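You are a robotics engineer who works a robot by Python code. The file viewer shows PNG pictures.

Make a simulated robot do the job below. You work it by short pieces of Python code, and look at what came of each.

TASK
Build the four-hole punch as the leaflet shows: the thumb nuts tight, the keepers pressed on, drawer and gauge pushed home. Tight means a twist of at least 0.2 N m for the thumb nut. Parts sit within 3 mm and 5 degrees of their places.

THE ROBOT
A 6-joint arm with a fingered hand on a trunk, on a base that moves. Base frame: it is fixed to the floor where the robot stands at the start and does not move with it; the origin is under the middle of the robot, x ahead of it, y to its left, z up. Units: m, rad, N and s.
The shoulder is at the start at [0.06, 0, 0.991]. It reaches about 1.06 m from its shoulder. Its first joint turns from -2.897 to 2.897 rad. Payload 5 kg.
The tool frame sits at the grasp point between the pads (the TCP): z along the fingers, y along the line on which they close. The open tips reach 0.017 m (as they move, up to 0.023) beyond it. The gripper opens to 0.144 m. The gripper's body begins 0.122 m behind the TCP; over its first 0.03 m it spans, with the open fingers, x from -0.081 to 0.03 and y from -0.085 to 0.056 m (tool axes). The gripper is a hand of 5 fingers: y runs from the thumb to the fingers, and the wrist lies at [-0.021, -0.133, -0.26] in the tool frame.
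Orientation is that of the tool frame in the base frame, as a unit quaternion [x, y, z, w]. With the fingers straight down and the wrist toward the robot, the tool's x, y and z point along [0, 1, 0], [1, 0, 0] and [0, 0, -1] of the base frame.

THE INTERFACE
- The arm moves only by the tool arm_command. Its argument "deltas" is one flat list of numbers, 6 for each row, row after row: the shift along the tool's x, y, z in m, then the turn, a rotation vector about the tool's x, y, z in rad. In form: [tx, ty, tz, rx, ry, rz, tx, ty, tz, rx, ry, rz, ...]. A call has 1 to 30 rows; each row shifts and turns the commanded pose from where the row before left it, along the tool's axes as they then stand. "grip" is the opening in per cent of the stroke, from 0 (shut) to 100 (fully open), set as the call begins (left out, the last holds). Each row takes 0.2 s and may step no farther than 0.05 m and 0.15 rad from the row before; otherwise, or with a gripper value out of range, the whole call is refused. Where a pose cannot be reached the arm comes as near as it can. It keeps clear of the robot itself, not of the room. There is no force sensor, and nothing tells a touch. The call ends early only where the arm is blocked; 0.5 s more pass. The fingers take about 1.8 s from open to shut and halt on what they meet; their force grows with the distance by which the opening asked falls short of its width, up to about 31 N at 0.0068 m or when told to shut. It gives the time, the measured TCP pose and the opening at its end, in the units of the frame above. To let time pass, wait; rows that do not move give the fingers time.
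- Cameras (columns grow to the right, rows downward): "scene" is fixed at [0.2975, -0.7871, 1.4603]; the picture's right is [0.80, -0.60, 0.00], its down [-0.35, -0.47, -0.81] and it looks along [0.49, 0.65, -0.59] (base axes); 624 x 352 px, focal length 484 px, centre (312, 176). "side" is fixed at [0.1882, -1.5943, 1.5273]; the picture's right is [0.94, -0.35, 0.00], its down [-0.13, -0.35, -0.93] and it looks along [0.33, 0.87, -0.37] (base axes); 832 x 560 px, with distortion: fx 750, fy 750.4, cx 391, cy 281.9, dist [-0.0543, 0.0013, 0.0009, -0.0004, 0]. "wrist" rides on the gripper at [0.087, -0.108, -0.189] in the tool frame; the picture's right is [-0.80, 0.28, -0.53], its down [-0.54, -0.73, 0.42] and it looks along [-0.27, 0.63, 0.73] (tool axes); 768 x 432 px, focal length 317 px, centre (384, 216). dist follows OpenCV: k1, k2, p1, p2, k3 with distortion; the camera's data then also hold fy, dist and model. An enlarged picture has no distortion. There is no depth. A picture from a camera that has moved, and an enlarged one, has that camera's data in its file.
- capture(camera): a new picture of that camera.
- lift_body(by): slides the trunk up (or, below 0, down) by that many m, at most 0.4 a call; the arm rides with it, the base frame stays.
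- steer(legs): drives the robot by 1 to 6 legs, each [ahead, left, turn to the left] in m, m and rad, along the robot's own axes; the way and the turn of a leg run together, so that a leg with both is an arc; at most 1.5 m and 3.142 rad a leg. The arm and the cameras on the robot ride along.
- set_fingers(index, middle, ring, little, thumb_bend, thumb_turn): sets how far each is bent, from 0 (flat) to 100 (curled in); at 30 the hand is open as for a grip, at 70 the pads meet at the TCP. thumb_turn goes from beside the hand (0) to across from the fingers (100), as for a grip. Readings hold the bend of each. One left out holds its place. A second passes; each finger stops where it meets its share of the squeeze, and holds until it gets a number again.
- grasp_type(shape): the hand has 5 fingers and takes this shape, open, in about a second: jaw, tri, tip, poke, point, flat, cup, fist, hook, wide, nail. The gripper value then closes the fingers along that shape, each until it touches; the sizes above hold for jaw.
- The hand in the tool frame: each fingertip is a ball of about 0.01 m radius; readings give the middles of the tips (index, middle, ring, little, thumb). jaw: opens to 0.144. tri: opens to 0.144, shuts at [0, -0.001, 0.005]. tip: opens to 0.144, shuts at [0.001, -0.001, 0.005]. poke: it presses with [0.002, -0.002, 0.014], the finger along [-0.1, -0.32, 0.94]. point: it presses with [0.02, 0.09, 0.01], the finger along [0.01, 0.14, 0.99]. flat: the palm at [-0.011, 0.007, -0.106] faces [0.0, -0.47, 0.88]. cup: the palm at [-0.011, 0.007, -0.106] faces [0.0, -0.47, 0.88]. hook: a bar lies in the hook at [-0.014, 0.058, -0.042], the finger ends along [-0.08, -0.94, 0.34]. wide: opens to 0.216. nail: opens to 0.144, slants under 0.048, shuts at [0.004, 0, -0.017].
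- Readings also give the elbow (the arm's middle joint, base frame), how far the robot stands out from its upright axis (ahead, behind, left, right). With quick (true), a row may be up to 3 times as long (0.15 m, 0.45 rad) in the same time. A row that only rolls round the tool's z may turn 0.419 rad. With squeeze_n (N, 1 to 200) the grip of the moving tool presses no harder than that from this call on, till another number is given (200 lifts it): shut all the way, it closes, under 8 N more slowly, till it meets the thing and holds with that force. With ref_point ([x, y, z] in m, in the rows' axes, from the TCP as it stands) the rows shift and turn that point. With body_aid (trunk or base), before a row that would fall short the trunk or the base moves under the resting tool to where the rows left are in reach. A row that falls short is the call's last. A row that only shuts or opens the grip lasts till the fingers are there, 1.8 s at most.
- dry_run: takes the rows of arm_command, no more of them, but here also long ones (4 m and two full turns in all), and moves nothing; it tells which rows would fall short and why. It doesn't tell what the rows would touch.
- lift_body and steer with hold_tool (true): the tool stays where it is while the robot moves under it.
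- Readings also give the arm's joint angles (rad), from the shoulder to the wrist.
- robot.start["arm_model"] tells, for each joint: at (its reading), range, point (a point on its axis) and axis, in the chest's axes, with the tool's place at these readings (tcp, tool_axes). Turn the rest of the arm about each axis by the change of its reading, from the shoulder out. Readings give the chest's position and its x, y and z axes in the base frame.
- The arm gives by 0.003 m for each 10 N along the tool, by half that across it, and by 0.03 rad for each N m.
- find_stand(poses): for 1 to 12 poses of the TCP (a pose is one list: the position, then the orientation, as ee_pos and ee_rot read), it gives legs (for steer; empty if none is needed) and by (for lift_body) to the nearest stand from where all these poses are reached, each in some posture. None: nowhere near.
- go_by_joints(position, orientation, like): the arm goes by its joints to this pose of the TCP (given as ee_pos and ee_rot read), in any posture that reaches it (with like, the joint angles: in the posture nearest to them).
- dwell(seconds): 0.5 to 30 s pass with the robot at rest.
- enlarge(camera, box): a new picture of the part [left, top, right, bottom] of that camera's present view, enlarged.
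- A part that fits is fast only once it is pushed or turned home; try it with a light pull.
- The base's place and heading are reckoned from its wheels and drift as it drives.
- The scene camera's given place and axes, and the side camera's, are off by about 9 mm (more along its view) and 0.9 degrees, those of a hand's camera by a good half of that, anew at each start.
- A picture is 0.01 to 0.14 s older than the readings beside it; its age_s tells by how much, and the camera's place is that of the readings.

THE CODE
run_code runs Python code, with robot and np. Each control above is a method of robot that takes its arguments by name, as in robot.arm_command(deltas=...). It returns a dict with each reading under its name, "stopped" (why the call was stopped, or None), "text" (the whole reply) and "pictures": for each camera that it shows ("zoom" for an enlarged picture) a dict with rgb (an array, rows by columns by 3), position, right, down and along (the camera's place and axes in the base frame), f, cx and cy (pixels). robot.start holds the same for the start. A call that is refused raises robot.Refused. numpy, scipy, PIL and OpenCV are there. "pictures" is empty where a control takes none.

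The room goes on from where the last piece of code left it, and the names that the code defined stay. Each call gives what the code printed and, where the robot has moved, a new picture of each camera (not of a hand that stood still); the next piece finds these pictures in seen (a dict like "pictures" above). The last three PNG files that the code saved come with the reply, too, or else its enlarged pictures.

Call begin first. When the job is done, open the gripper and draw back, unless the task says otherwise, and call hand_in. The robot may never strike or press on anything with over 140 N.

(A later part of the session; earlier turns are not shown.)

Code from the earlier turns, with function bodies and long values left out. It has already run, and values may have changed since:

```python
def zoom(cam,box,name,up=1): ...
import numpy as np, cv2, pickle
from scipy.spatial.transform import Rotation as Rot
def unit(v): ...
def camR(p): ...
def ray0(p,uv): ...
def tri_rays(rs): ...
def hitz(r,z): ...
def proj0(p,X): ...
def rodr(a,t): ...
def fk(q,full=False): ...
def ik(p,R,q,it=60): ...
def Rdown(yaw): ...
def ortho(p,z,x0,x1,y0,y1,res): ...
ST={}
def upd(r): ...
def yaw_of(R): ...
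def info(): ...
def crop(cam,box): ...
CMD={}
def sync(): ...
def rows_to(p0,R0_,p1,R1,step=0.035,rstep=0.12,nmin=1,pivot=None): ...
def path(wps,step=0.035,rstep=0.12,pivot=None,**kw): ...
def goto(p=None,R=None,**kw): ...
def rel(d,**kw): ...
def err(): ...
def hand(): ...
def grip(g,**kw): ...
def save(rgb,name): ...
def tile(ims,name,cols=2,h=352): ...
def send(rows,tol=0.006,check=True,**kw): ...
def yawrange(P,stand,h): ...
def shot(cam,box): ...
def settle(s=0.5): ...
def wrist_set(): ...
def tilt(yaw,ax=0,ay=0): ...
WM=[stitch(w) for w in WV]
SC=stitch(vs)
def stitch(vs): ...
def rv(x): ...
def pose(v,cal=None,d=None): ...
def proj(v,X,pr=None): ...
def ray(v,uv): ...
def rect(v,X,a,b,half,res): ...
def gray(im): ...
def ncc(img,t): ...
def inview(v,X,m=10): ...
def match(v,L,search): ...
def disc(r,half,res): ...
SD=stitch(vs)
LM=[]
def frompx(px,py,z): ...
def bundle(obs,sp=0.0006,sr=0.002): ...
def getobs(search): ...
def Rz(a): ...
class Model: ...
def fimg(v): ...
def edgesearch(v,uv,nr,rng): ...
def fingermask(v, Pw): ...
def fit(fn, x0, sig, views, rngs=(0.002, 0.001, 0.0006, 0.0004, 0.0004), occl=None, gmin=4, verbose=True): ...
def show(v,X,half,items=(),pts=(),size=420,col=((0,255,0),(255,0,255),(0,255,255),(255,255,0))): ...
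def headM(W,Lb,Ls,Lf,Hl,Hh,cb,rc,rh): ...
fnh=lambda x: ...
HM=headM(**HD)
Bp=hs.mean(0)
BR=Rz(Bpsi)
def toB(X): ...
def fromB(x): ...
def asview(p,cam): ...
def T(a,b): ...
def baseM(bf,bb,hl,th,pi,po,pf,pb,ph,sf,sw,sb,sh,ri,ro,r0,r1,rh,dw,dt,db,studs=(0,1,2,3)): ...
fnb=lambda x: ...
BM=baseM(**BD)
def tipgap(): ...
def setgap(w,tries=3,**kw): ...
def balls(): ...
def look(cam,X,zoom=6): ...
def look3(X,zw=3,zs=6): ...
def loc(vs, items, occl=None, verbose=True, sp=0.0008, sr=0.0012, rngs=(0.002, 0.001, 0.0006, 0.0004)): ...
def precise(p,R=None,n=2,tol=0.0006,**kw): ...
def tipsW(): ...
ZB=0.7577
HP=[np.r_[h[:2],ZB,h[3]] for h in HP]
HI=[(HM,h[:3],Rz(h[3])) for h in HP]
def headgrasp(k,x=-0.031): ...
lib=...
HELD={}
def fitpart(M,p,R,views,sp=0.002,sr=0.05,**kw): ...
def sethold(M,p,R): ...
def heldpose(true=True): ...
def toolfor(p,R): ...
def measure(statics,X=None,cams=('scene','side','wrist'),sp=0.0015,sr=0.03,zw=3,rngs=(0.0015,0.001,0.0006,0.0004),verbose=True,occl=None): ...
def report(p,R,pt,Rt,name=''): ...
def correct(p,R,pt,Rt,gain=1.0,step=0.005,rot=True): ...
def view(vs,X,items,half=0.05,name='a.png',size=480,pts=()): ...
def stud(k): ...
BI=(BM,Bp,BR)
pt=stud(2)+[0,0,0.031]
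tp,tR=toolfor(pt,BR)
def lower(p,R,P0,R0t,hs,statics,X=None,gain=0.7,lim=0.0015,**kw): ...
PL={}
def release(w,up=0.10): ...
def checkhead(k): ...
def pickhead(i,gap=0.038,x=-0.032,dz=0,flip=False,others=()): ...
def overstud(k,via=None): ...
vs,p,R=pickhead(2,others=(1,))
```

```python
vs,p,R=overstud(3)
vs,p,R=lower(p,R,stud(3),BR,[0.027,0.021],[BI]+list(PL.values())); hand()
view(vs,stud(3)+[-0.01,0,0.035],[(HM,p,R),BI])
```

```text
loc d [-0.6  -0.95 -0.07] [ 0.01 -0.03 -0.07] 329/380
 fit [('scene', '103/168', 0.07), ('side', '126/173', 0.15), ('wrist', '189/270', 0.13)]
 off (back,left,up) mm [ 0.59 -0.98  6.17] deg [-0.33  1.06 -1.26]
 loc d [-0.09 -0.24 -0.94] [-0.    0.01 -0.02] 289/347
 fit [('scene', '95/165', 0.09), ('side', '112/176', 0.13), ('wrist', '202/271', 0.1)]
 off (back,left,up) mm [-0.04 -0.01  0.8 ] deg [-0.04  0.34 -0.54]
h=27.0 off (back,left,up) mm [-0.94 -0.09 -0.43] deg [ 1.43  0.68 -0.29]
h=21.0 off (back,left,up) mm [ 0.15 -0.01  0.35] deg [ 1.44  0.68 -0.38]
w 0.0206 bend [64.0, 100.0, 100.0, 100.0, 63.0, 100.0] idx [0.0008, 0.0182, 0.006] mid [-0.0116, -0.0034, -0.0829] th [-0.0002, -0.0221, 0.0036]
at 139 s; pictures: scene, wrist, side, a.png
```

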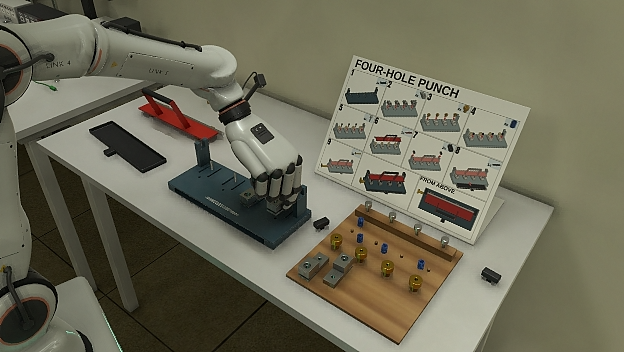

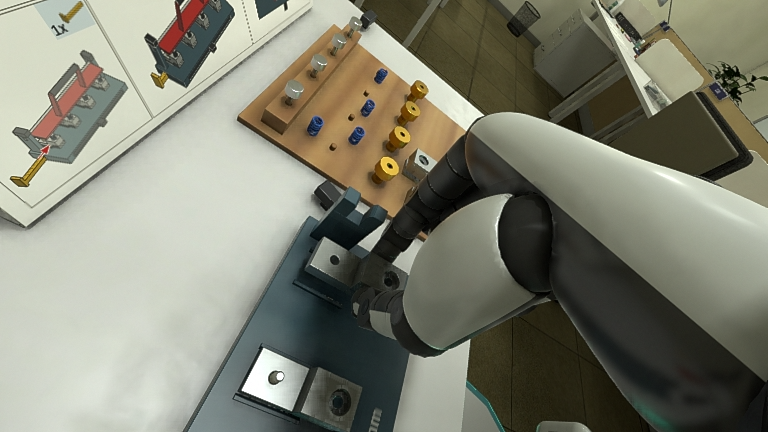

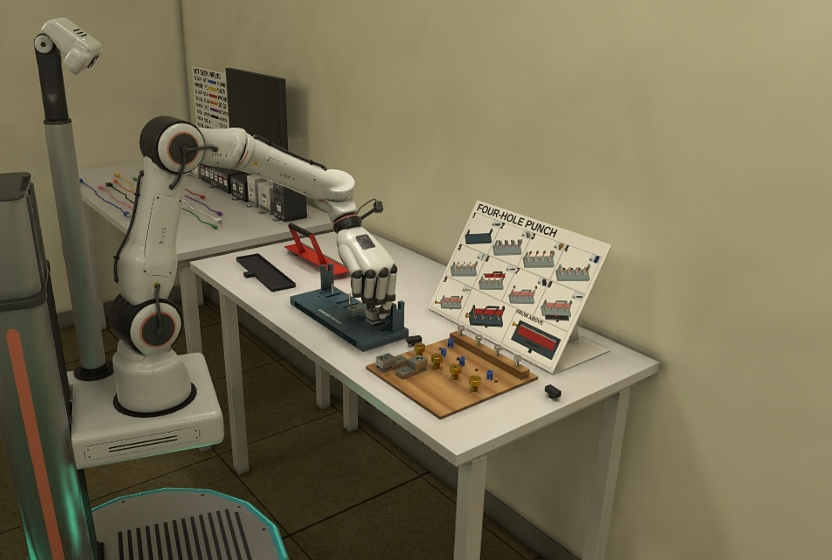

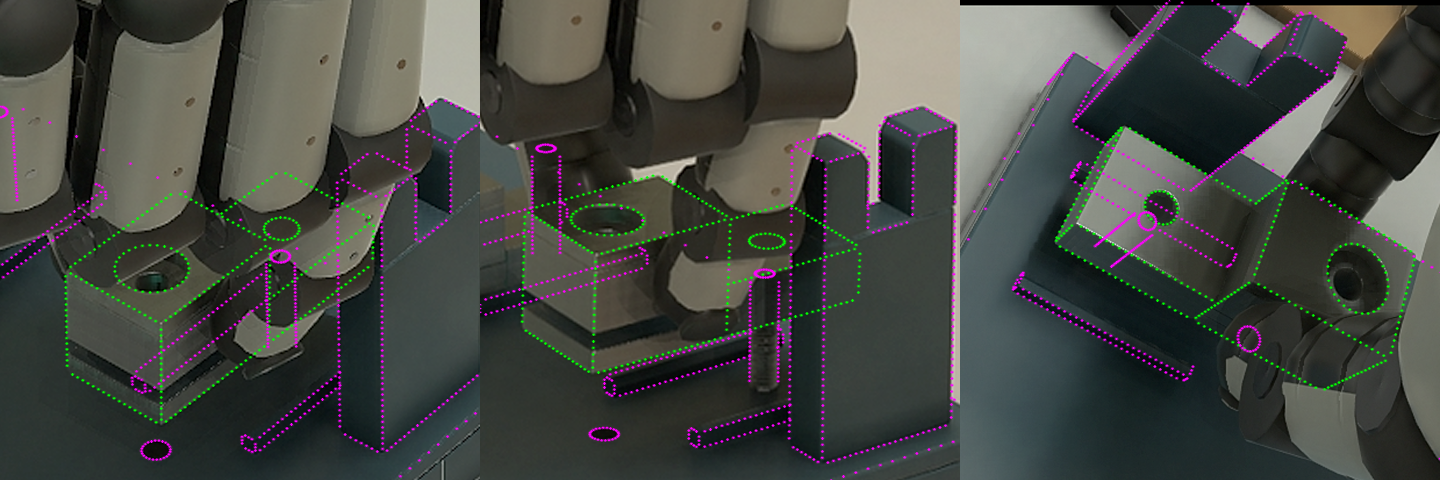

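```python
vs,p,R=lower(p,R,stud(3),BR,[0.007,0.0005],[BI]+list(PL.values()))
assert abs(toB(p)[2])<0.002
release(0.036); checkhead(3)
vs,p,R=pickhead(0,gap=0.034,dz=0.0012,x=-0.033,others=(1,))
view(vs,p+R@[-0.015,0,0.012],[(HM,p,R),HI[1]])
```

```text
h=7.0 off (back,left,up) mm [1.33 1.71 3.4 ] deg [ 2.25 -0.21 -0.13]
resists
Traceback (most recent call last):
  File "code28", line 3, in <module>
    assert abs(toB(p)[2])<0.002
           ^^^^^^^^^^^^^^^^^^^^
AssertionError
at 141 s; pictures: scene, wrist, side, 364_zoom.png, 365_zoom.png, 366_zoom.png
```

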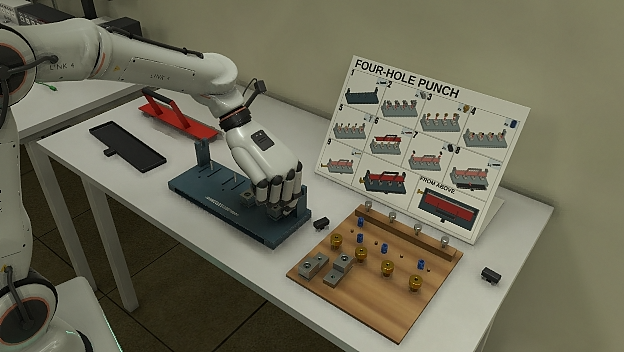

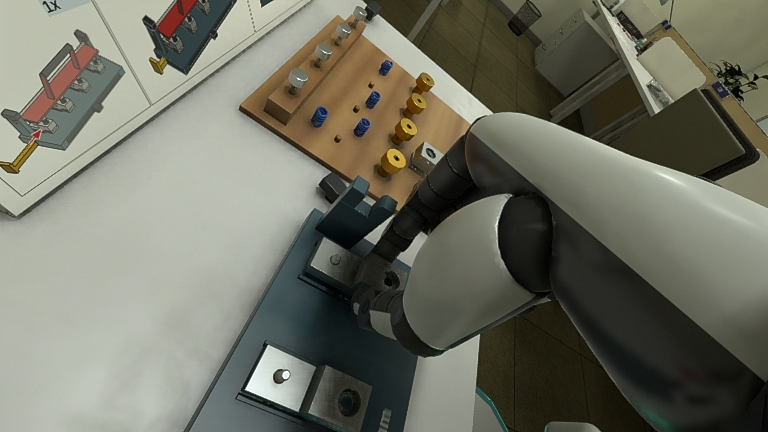

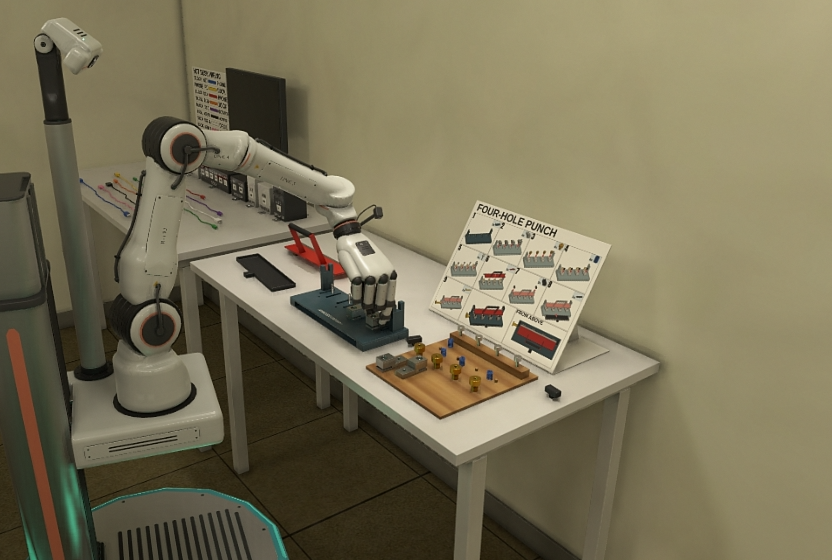

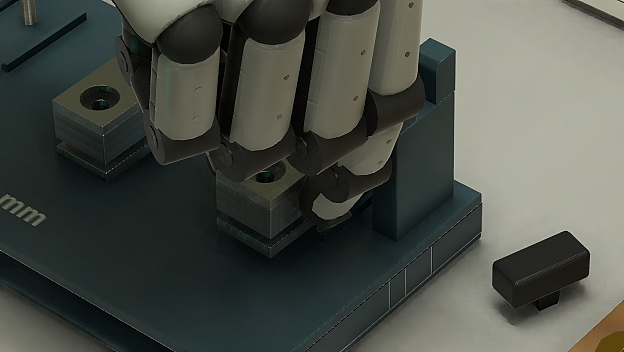

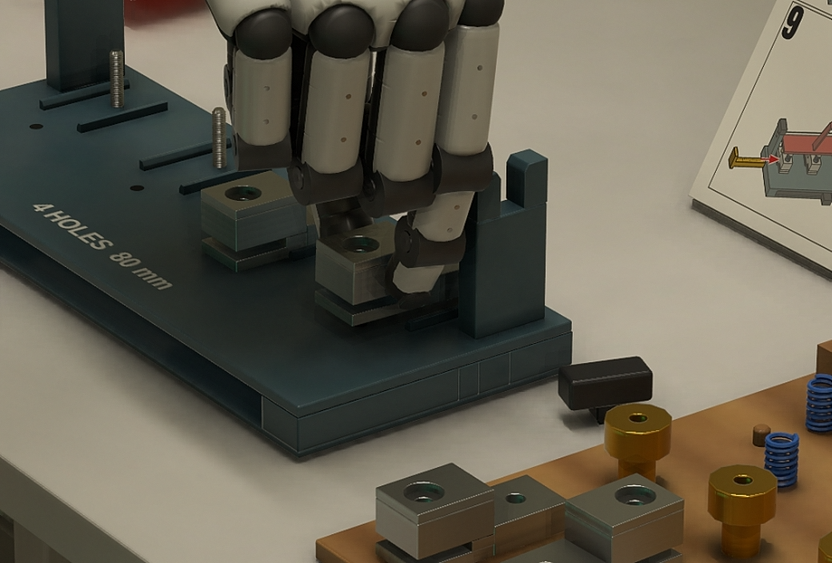

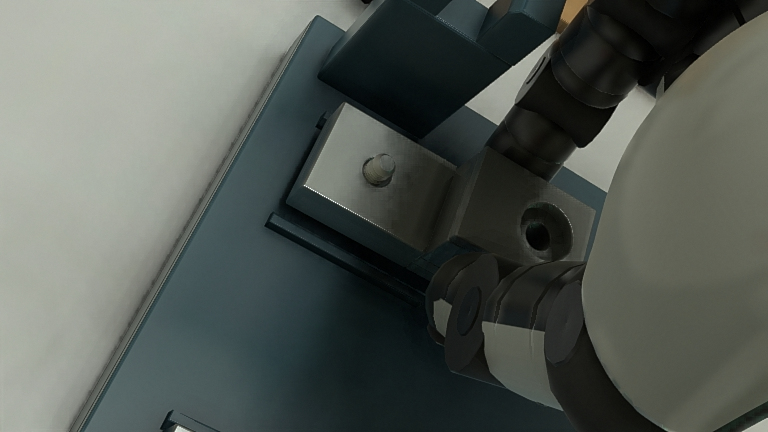

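```python
print(err()); hand(); print(vs[2]['d'],HELD['p'])
ims=[show(v,stud(3)+[-0.01,0,0.02],0.05,[(HM,p,R),BI],size=480) for v in vs]
loc(vs[2:],[BI]+list(PL.values()),occl=[(HM,stud(3)+[0,0,0.007],BR)])
p2,R2=fitpart(HM,stud(3)+[0,0,0.007],BR,vs,occl=[BI]); report(p2,R2,stud(3),BR)
ims+=[show(v,stud(3)+[-0.01,0,0.02],0.05,[(HM,p2,R2),BI],size=480) for v in vs]
tile(ims,'a.png',3,480)
```

```text
(array([ 0.7246, -0.4082, -1.112 ]), array([-0.2457, -0.0074, -0.2248]))
w 0.0206 bend [64.0, 100.0, 100.0, 100.0, 63.0, 100.0] idx [0.0008, 0.0182, 0.006] mid [-0.0116, -0.0034, -0.0829] th [-0.0002, -0.0221, 0.0036]
[-0.0009 -0.0011  0.0011  0.0001  0.0002 -0.0009] [ 0.0338 -0.0052  0.0221]
 loc d [-0.93 -1.14  1.1 ] [ 0.01  0.02 -0.05] 278/327
 fit [('scene', '92/153', 0.11), ('side', '122/174', 0.12), ('wrist', '176/271', 0.13)]
 off (back,left,up) mm [-0.79 -0.37  6.76] deg [ 1.5   0.97 -0.31]
at 141 s; pictures: a.png
```

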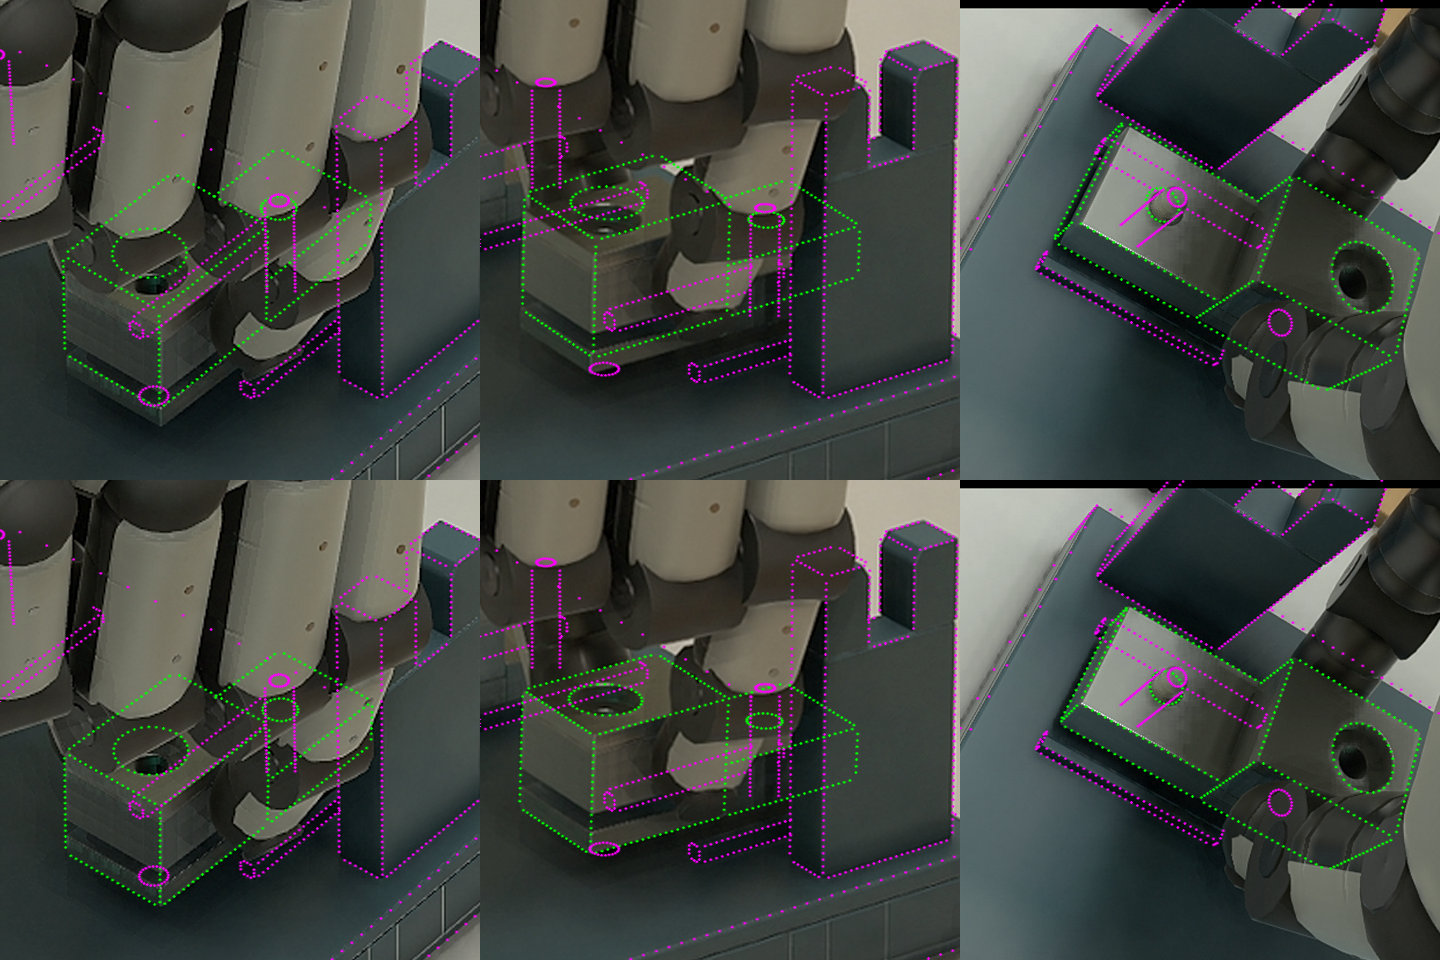

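```python
lib = r'''
def score(M,p,R,views,occl=None,tol=0.0003):
    n=0;N=0
    for v in views:
        pr=pose(v);C=pr[0];P,T,V,cnt=M.samples((C-p)@R);Pw=P@R.T+p
        uv=proj(v,Pw,pr);t=proj(v,Pw+T@R.T*1e-4,pr)-uv;t/=np.linalg.norm(t,axis=1)[:,None]+1e-12;nr=np.c_[-t[:,1],t[:,0]]
        H,W=v['rgb'].shape[:2];V=V&(uv[:,0]>4)&(uv[:,1]>4)&(uv[:,0]<W-4)&(uv[:,1]<H-4)&~fingermask(v,Pw)
        for Mo,po,Ro in (occl or []): V&=~Mo.hidden((Pw-po)@Ro,(C-po)@Ro)
        if V.sum()<1: continue
        sc=v['f']/((p-C)@pr[1][:,2]); off,g=edgesearch(v,uv[V],nr[V],max(0.0005*sc,2.0)); n+=((g>4)&(np.abs(off)<tol*sc)).sum(); N+=V.sum()
    return n,N
def fitpart(M,p,R,views,sp=0.002,sr=0.05,rngs=(0.002,0.001,0.0006,0.0004),verbose=True,occl=None):
    best=None
    fn=lambda x:(M,p+x[:3],rv(x[3:])@R)
    for rg in (rngs,(0.0009,0.0006,0.0006,0.0004)):
        x=fit(fn,np.zeros(6),np.r_[np.ones(3)*sp,np.ones(3)*sr],views,rngs=rg,verbose=False,occl=occl); s=score(*fn(x),views,occl)
        if best is None or s[0]>best[0][0]: best=(s,x)
    ST['score']=best[0]
    if verbose or best[0][0]<0.45*best[0][1]: print(' fit %d/%d'%best[0])
    return fn(best[1])[1:]
'''
open('lib11.py','w').write(lib); exec(lib)
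p,R=p2,R2; sethold(HM,p,R)
vs,p,R=lower(p,R,stud(3),BR,[0.0005],[BI]+list(PL.values()))
assert abs(toB(p)[2])<0.002
release(0.036); checkhead(3)
vs,p,R=pickhead(0,gap=0.034,dz=0.0012,x=-0.033,others=(1,))
view(vs,p+R@[-0.015,0,0.012],[(HM,p,R),HI[1]])
```

```text
h=0.5 off (back,left,up) mm [ 0.15 -0.3   0.43] deg [ 1.34  1.25 -0.39]
w 0.0359 bend [59.0, 93.0, 95.0, 96.0, 59.0, 100.0] idx [0.0003, 0.0288, 0.0063] mid [-0.0125, -0.0046, -0.0673] th [-0.0001, -0.0299, 0.0046]
 fit 625/776
head 3 off (back,left,up) mm [ 0.45 -0.44 -0.18] deg [ 0.32 -0.04 -0.1 ]
regap 0.0371 0.036599999999999994
 loc d [-1.19 -0.   -0.58] [-0.06  0.02 -0.05] 382/438
corr [  1.5211   0.7234 -18.5245]
 loc d [-1.26 -0.43 -0.17] [-0.02  0.05 -0.01] 358/404
at [-0.2895 -1.7556  1.4334]
w 0.0218 bend [64.0, 100.0, 100.0, 100.0, 64.0, 100.0] idx [0.0009, 0.0196, 0.0043] mid [-0.0124, -0.0041, -0.0809] th [-0.0002, -0.0211, 0.0046]
 fit 237/265
held [ 0.0341 -0.0025  0.0279] [0.9441 0.2107 1.3415]
at 160 s; pictures: scene, wrist, side, a.png
```

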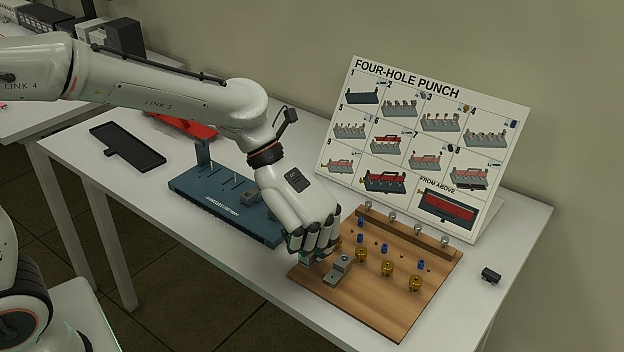

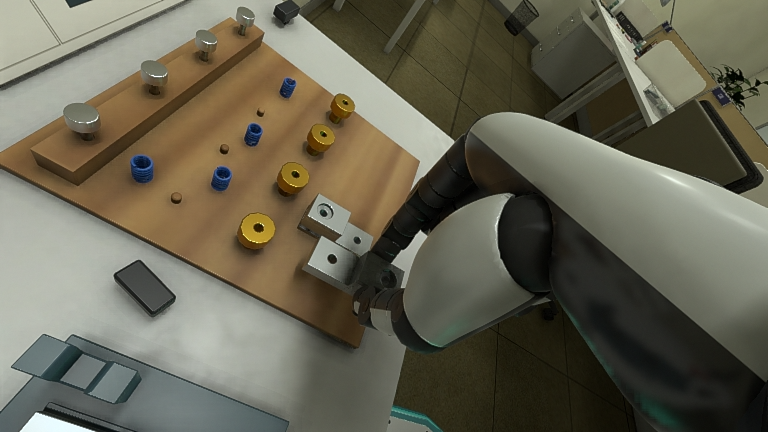

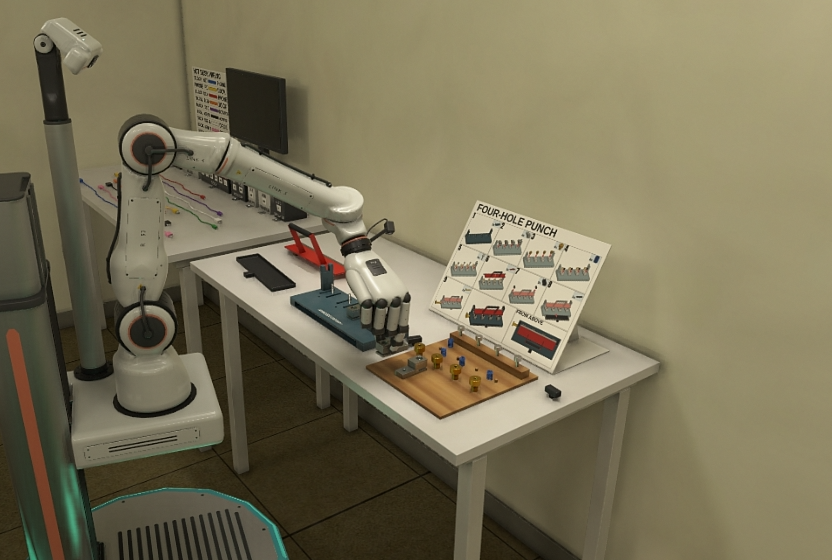

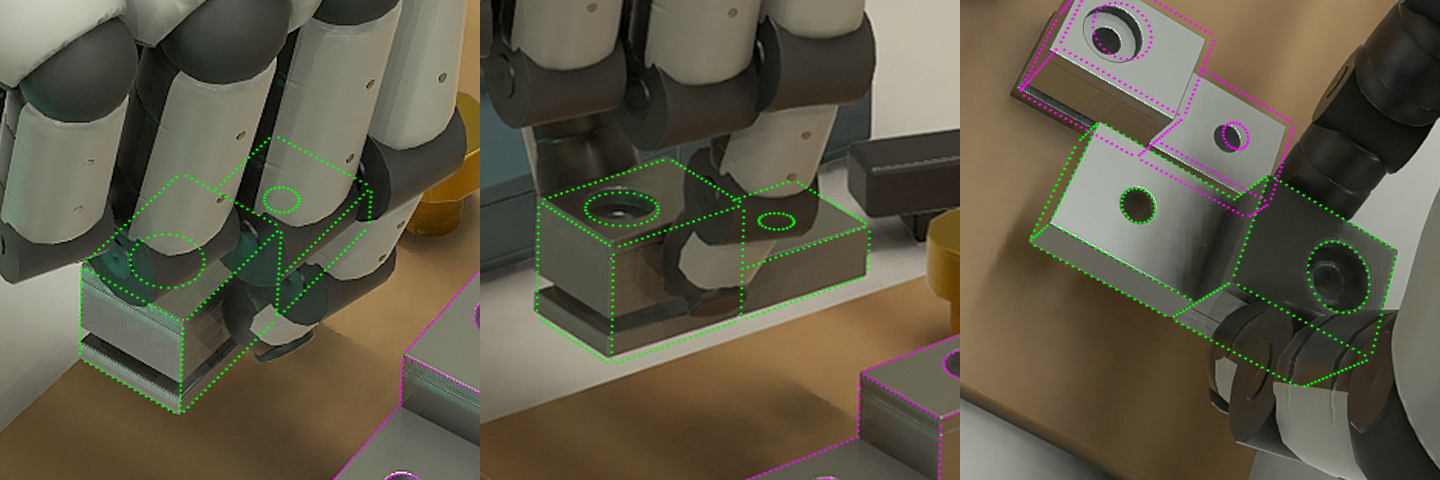

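```python
vs,p,R=overstud(0)
vs,p,R=lower(p,R,stud(0),BR,[0.027,0.021],[BI]+list(PL.values())); hand()
view(vs,stud(0)+[-0.01,0,0.035],[(HM,p,R),BI])
```

```text
loc d [ 0.21 -1.28  0.4 ] [-0.06 -0.04  0.01] 381/488
 fit 530/733
 off (back,left,up) mm [-0.81 -4.7   6.77] deg [-1.52  2.15 -1.81]
 loc d [ 0.27  0.18 -1.34] [-0.04 -0.04  0.04] 377/461
 fit 407/683
 off (back,left,up) mm [1.48 1.96 0.35] deg [-0.02  0.19  0.65]
h=27.0 off (back,left,up) mm [-0.22 -1.01  0.48] deg [0.28 0.26 0.59]
h=21.0 off (back,left,up) mm [-0.12 -0.55  0.14] deg [0.2  0.31 0.77]
w 0.0206 bend [64.0, 100.0, 100.0, 100.0, 65.0, 100.0] idx [0.0009, 0.0196, 0.0043] mid [-0.0117, -0.0021, -0.0828] th [0.0009, -0.0211, 0.0044]
at 169 s; pictures: scene, wrist, side, a.png
```

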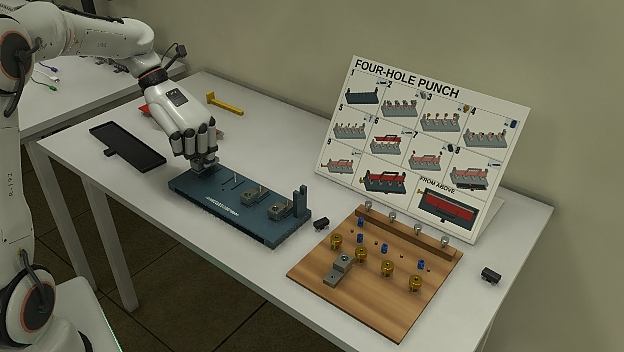

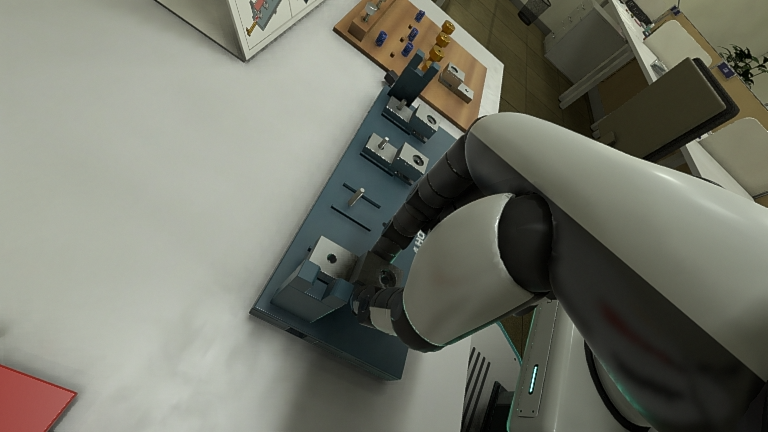

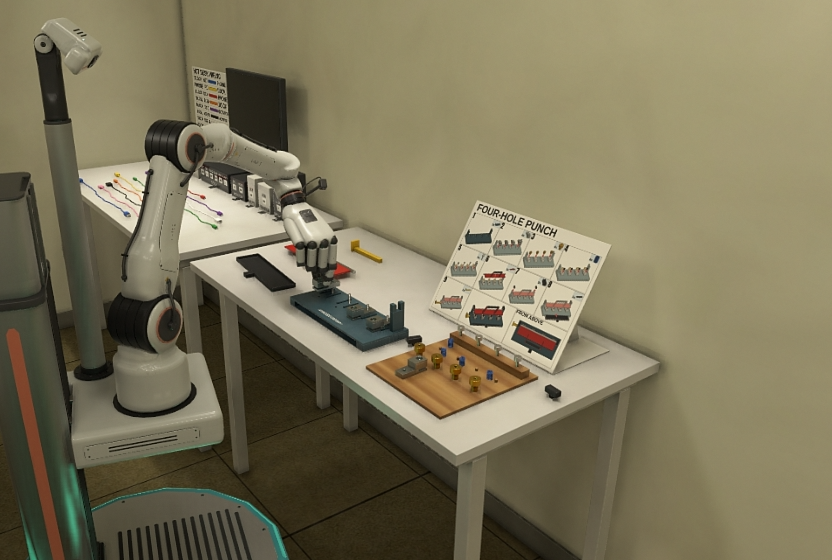

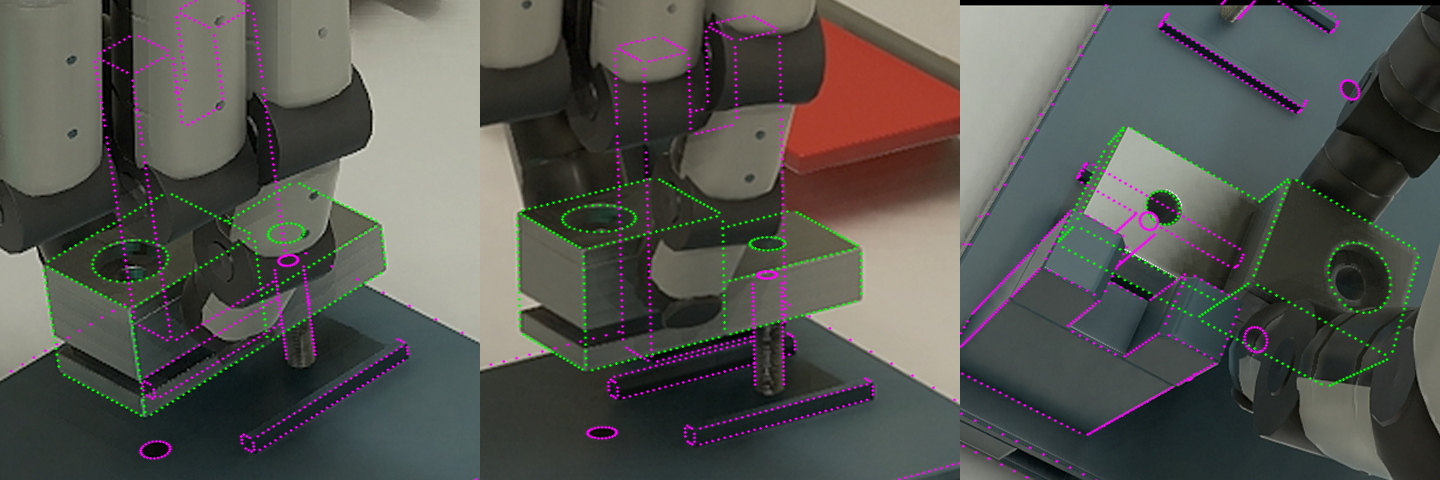

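```python
vs,p,R=lower(p,R,stud(0),BR,[0.007,0.0005],[BI]+list(PL.values()))
assert abs(toB(p)[2])<0.002
release(0.036); checkhead(0)
vs,p,R=pickhead(1,gap=0.038,x=-0.031,flip=True)
view(vs,p+R@[-0.015,0,0.012],[(HM,p,R)])
```

```text
h=7.0 off (back,left,up) mm [-0.84  0.1   0.89] deg [0.31 0.5  0.99]
h=0.5 off (back,left,up) mm [ 0.34 -0.14 -0.74] deg [0.71 0.57 0.16]
w 0.0359 bend [59.0, 93.0, 95.0, 96.0, 60.0, 100.0] idx [0.0008, 0.0293, 0.0064] mid [-0.0116, -0.0058, -0.0677] th [0.0003, -0.0304, 0.0037]
 fit 527/757
head 0 off (back,left,up) mm [ 0.34 -0.18 -0.19] deg [-0.42  0.05  0.66]
 loc d [-0.28 -0.13  0.3 ] [-0.03  0.02  0.  ] 153/181
corr [  0.34     1.3113 -18.5995]
 loc d [ 0.24  1.24 -0.25] [-0.01  0.03  0.01] 158/195
at [0.9759 1.6618 1.3508]
w 0.0204 bend [65.0, 97.0, 99.0, 100.0, 64.0, 100.0] idx [0.0009, 0.0189, 0.0052] mid [-0.0126, -0.0045, -0.076] th [-0.0006, -0.0213, 0.0036]
 fit 91/189
held [-0.0344  0.004   0.033 ] [ 2.7676 -0.5727 -1.2307]
at 189 s; pictures: scene, wrist, side, a.png
```

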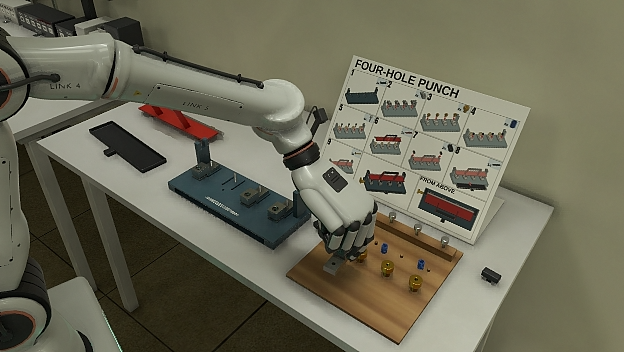

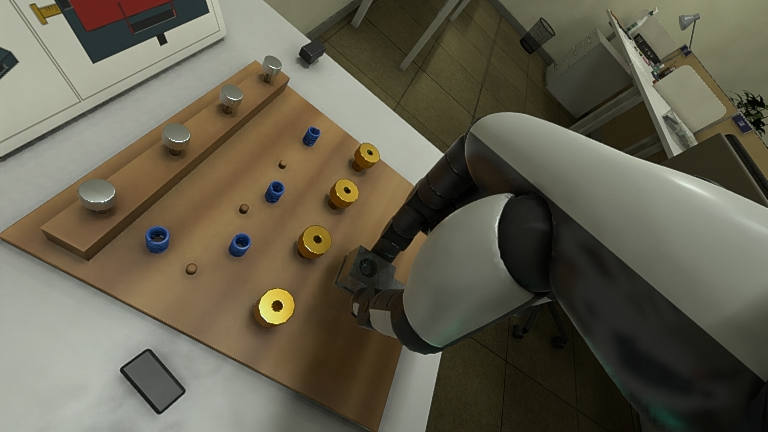

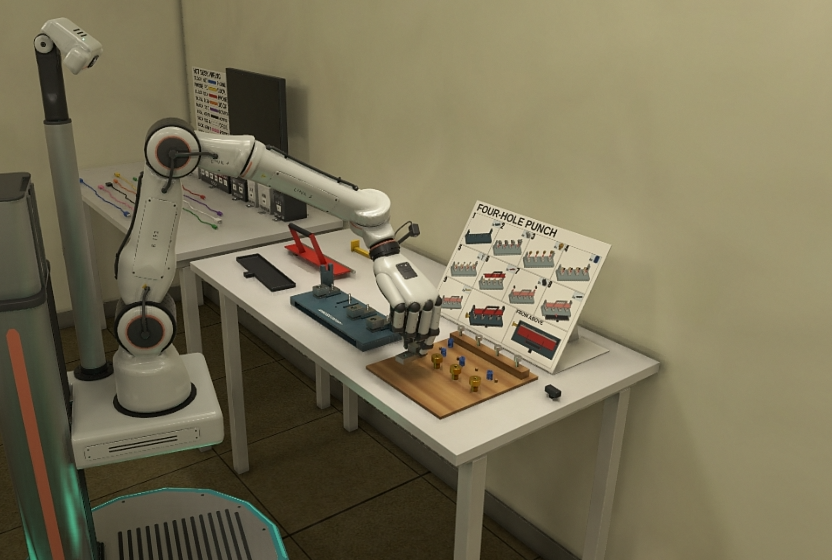

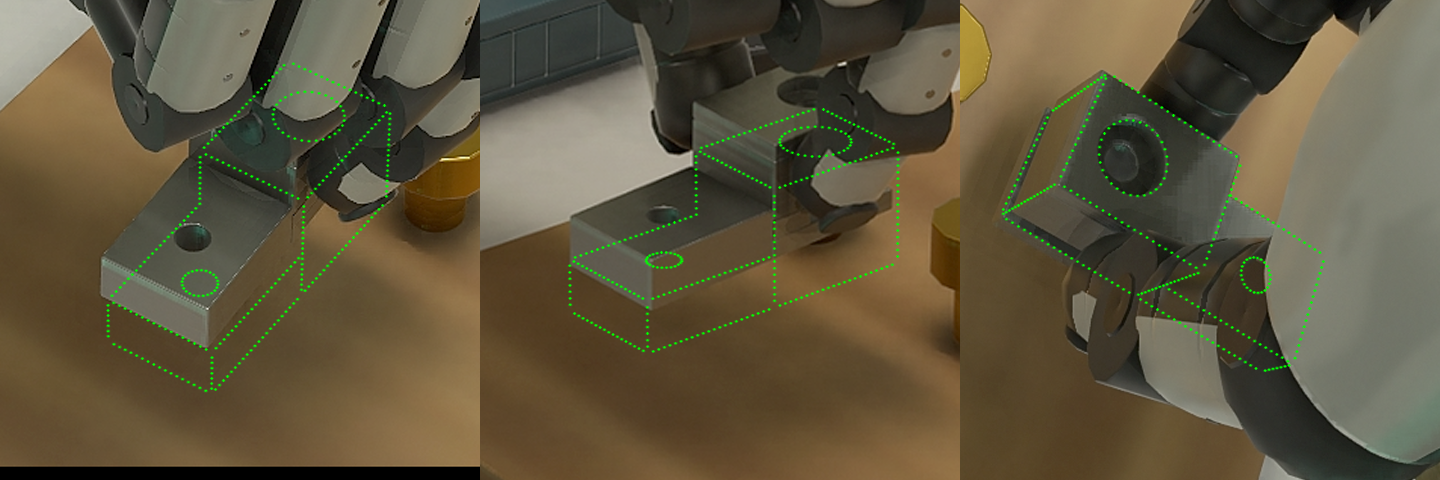

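```python
p,R=fitpart(HM,HI[1][1]+[0.001,0.001,0.035],HI[1][2],vs,rngs=(0.003,0.002,0.001,0.0006,0.0004)); sethold(HM,p,R); print(HELD['p'],np.degrees(Rot.from_matrix(HI[1][2].T@R).as_rotvec()))
assert ST['score'][0]>0.55*ST['score'][1]
vs,p,R=overstud(1,via=[((0.72,-0.12,0.90),15)])
info()
view(vs,stud(1)+[-0.01,0,0.035],[(HM,p,R),BI])
```

```text
fit 485/671
[-0.03   -0.001   0.0257] [0.2233 1.2127 0.6861]
 loc d [ 0.22  0.36 -0.46] [ 0.01  0.01 -0.01] 159/178
 fit 483/617
 off (back,left,up) mm [-0.81 -0.39  7.32] deg [-1.02  1.1  -0.46]
 loc d [-0.25 -0.66  0.99] [0.03 0.01 0.02] 152/161
 fit 457/604
 off (back,left,up) mm [-0.31 -0.34  0.85] deg [-0.17  0.29  0.08]
t 199.5 p [0.6764 0.0419 0.8296] yaw 105.30 z [ 0.0335  0.0206 -0.9992] w 0.0202 q [-0.115, 0.248, 0.0, 1.745, 0.229, 1.548, -2.429] chest [0.1522, -0.1458, 0.8889]
at 200 s; pictures: scene, wrist, side, a.png
```

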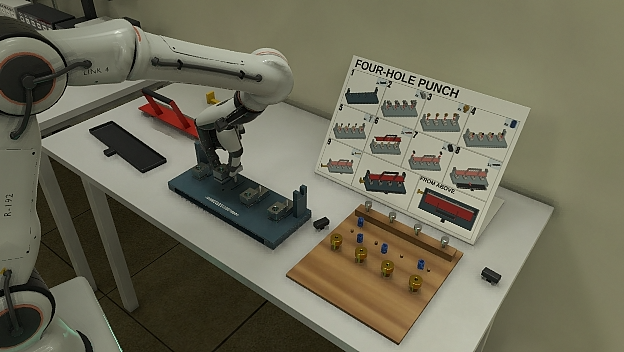

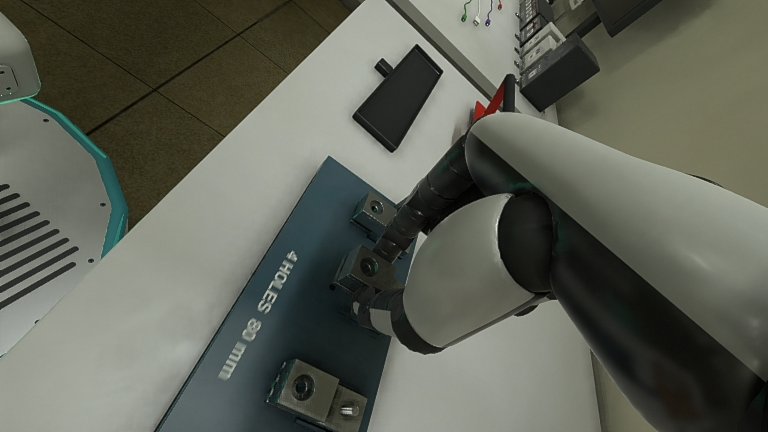

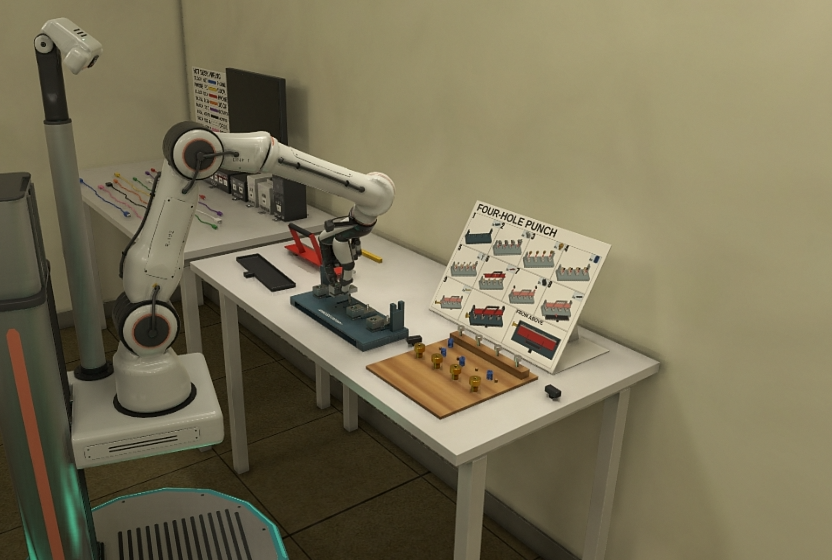

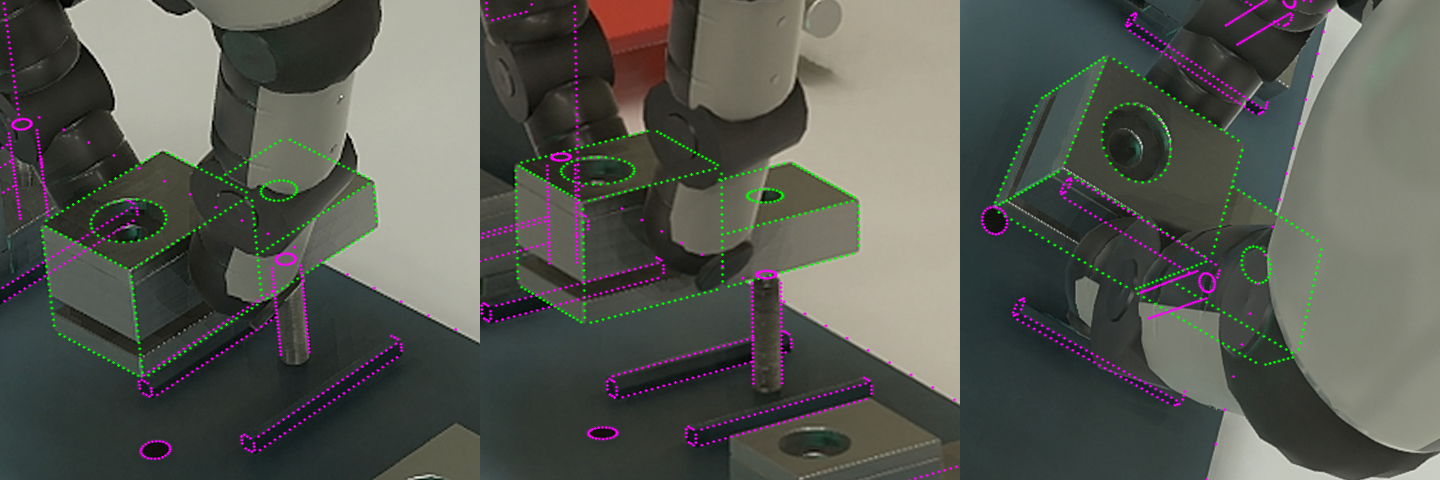

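```python
vs,p,R=lower(p,R,stud(1),BR,[0.027,0.021,0.007,0.0005],[BI]+list(PL.values()))
assert abs(toB(p)[2])<0.002
release(0.038); checkhead(1)
goto((0.72,-0.08,0.92),15)
def nutM(r,rs,h1,h2,rh): return Model().cyl((0,0,0),(0,0,h1),rs,caps=(1,0)).cyl((0,0,h1),(0,0,h2),r).circle((0,0,h2),rh)
NP=[]; ims=[]
for L in [L for L in LM if L['kind']=='nut']:
    fn=lambda x:(nutM(*x[2:]),np.r_[x[:2],ZB],np.eye(3))
    x=fit(fn,np.r_[L['X'][:2],0.0118,0.006,0.016,0.028,0.0032],[.001,.001,.001,.001,.002,.001,.0005],[SC,SD,WM[2],WM[8],WM[9],WM[11]],rngs=(0.002,0.001,0.0006,0.0004)); print(x*1000); NP.append(np.r_[x[:2],ZB])
    if len(NP)==2: ims+=[show(v,NP[-1]+[0,0,0.014],0.025,[fn(x)]) for v in (SC,SD,WM[2])]
tile(ims,'a.png',3,420)
```

```text
h=27.0 off (back,left,up) mm [-0.12 -0.28 -0.12] deg [-0.12  0.28  0.09]
 fit 218/600
h=21.0 off (back,left,up) mm [-0.13  0.18  4.97] deg [-0.51  0.15  0.2 ]
resists
Traceback (most recent call last):
  File "code34", line 3, in <module>
    assert abs(toB(p)[2])<0.002
           ^^^^^^^^^^^^^^^^^^^^
AssertionError
at 202 s; pictures: scene, wrist, side, 493_zoom.png, 494_zoom.png, 495_zoom.png
```

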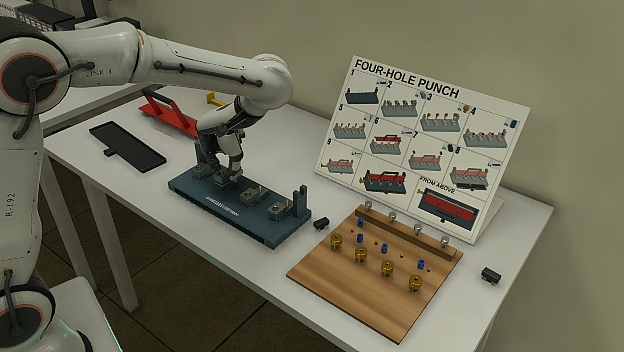

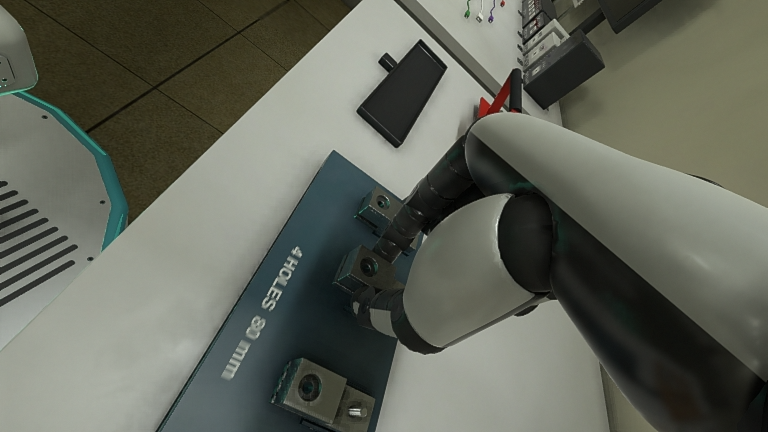

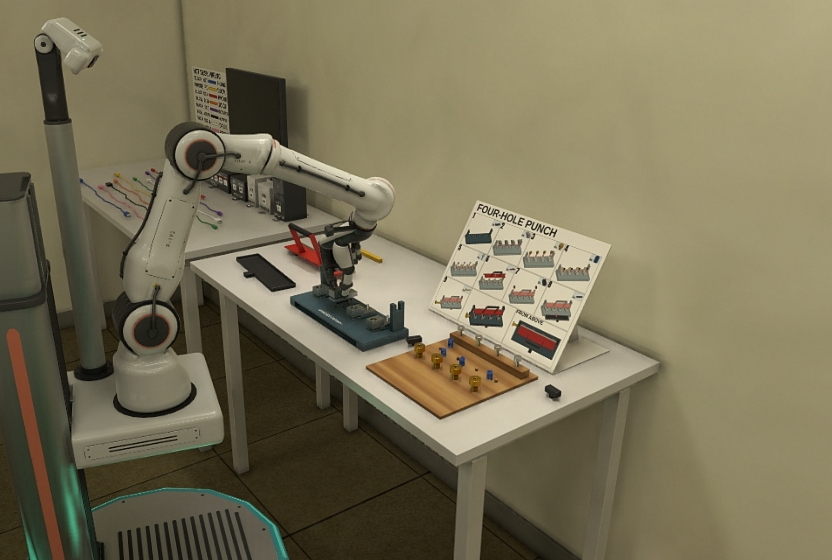

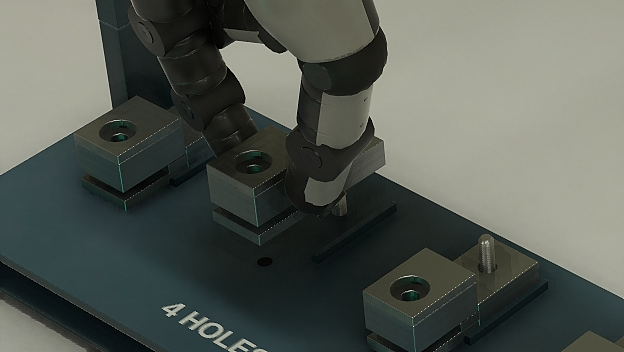

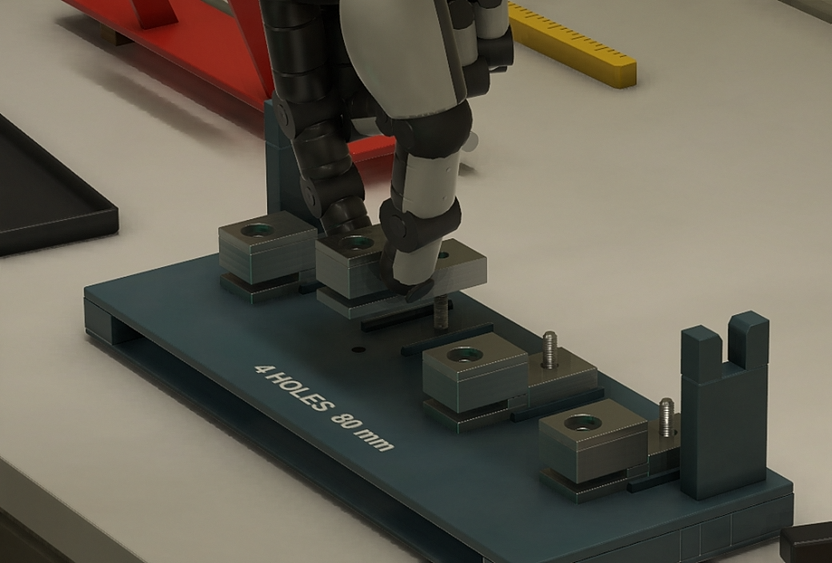

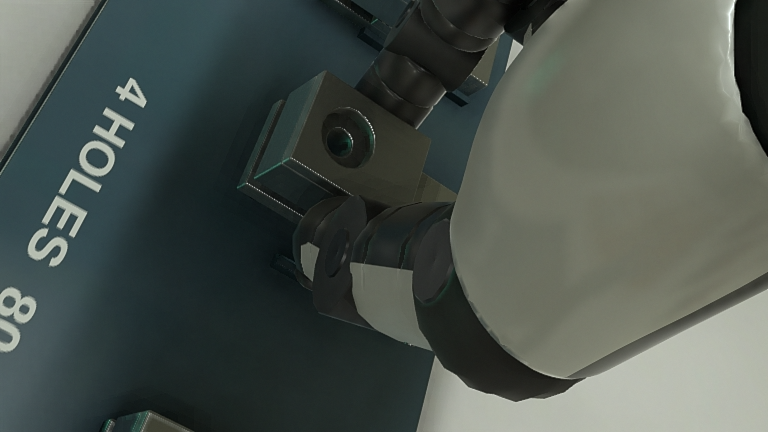

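```python
print(err(),vs[2]['d']); hand()
best=[]
for h in (0.019,0.021,0.023,0.026):
    p2,R2=fitpart(HM,stud(1)+[0,0,h],BR,vs[:2],occl=[BI],sp=0.001); report(p2,R2,stud(1),BR); best.append((ST['score'][0],p2,R2))
_,p,R=max(best,key=lambda t:t[0])
view(vs,stud(1)+[-0.01,0,0.03],[(HM,p,R),BI])
```

```text
(array([-0.0288, -0.8979,  0.5306]), array([-0.1058,  0.2355, -0.0591])) [-0.0008  0.0013  0.0004  0.0002  0.0004  0.001 ]
w 0.0202 bend [64.0, 100.0, 100.0, 100.0, 64.0, 100.0] idx [0.0009, 0.0189, 0.0052] mid [-0.0122, -0.0029, -0.0839] th [-0.0006, -0.0213, 0.0036]
 fit 326/400
 off (back,left,up) mm [-0.32 -0.15 20.96] deg [-0.16  0.25  0.12]
 fit 325/400
 off (back,left,up) mm [-0.36 -0.2  21.  ] deg [-0.14  0.26  0.12]
 fit 325/400
 off (back,left,up) mm [-0.38 -0.23 21.02] deg [-0.15  0.25  0.11]
 fit 157/384
 off (back,left,up) mm [-0.1   0.4  25.55] deg [-0.63  0.63  0.35]
at 202 s; pictures: a.png
```

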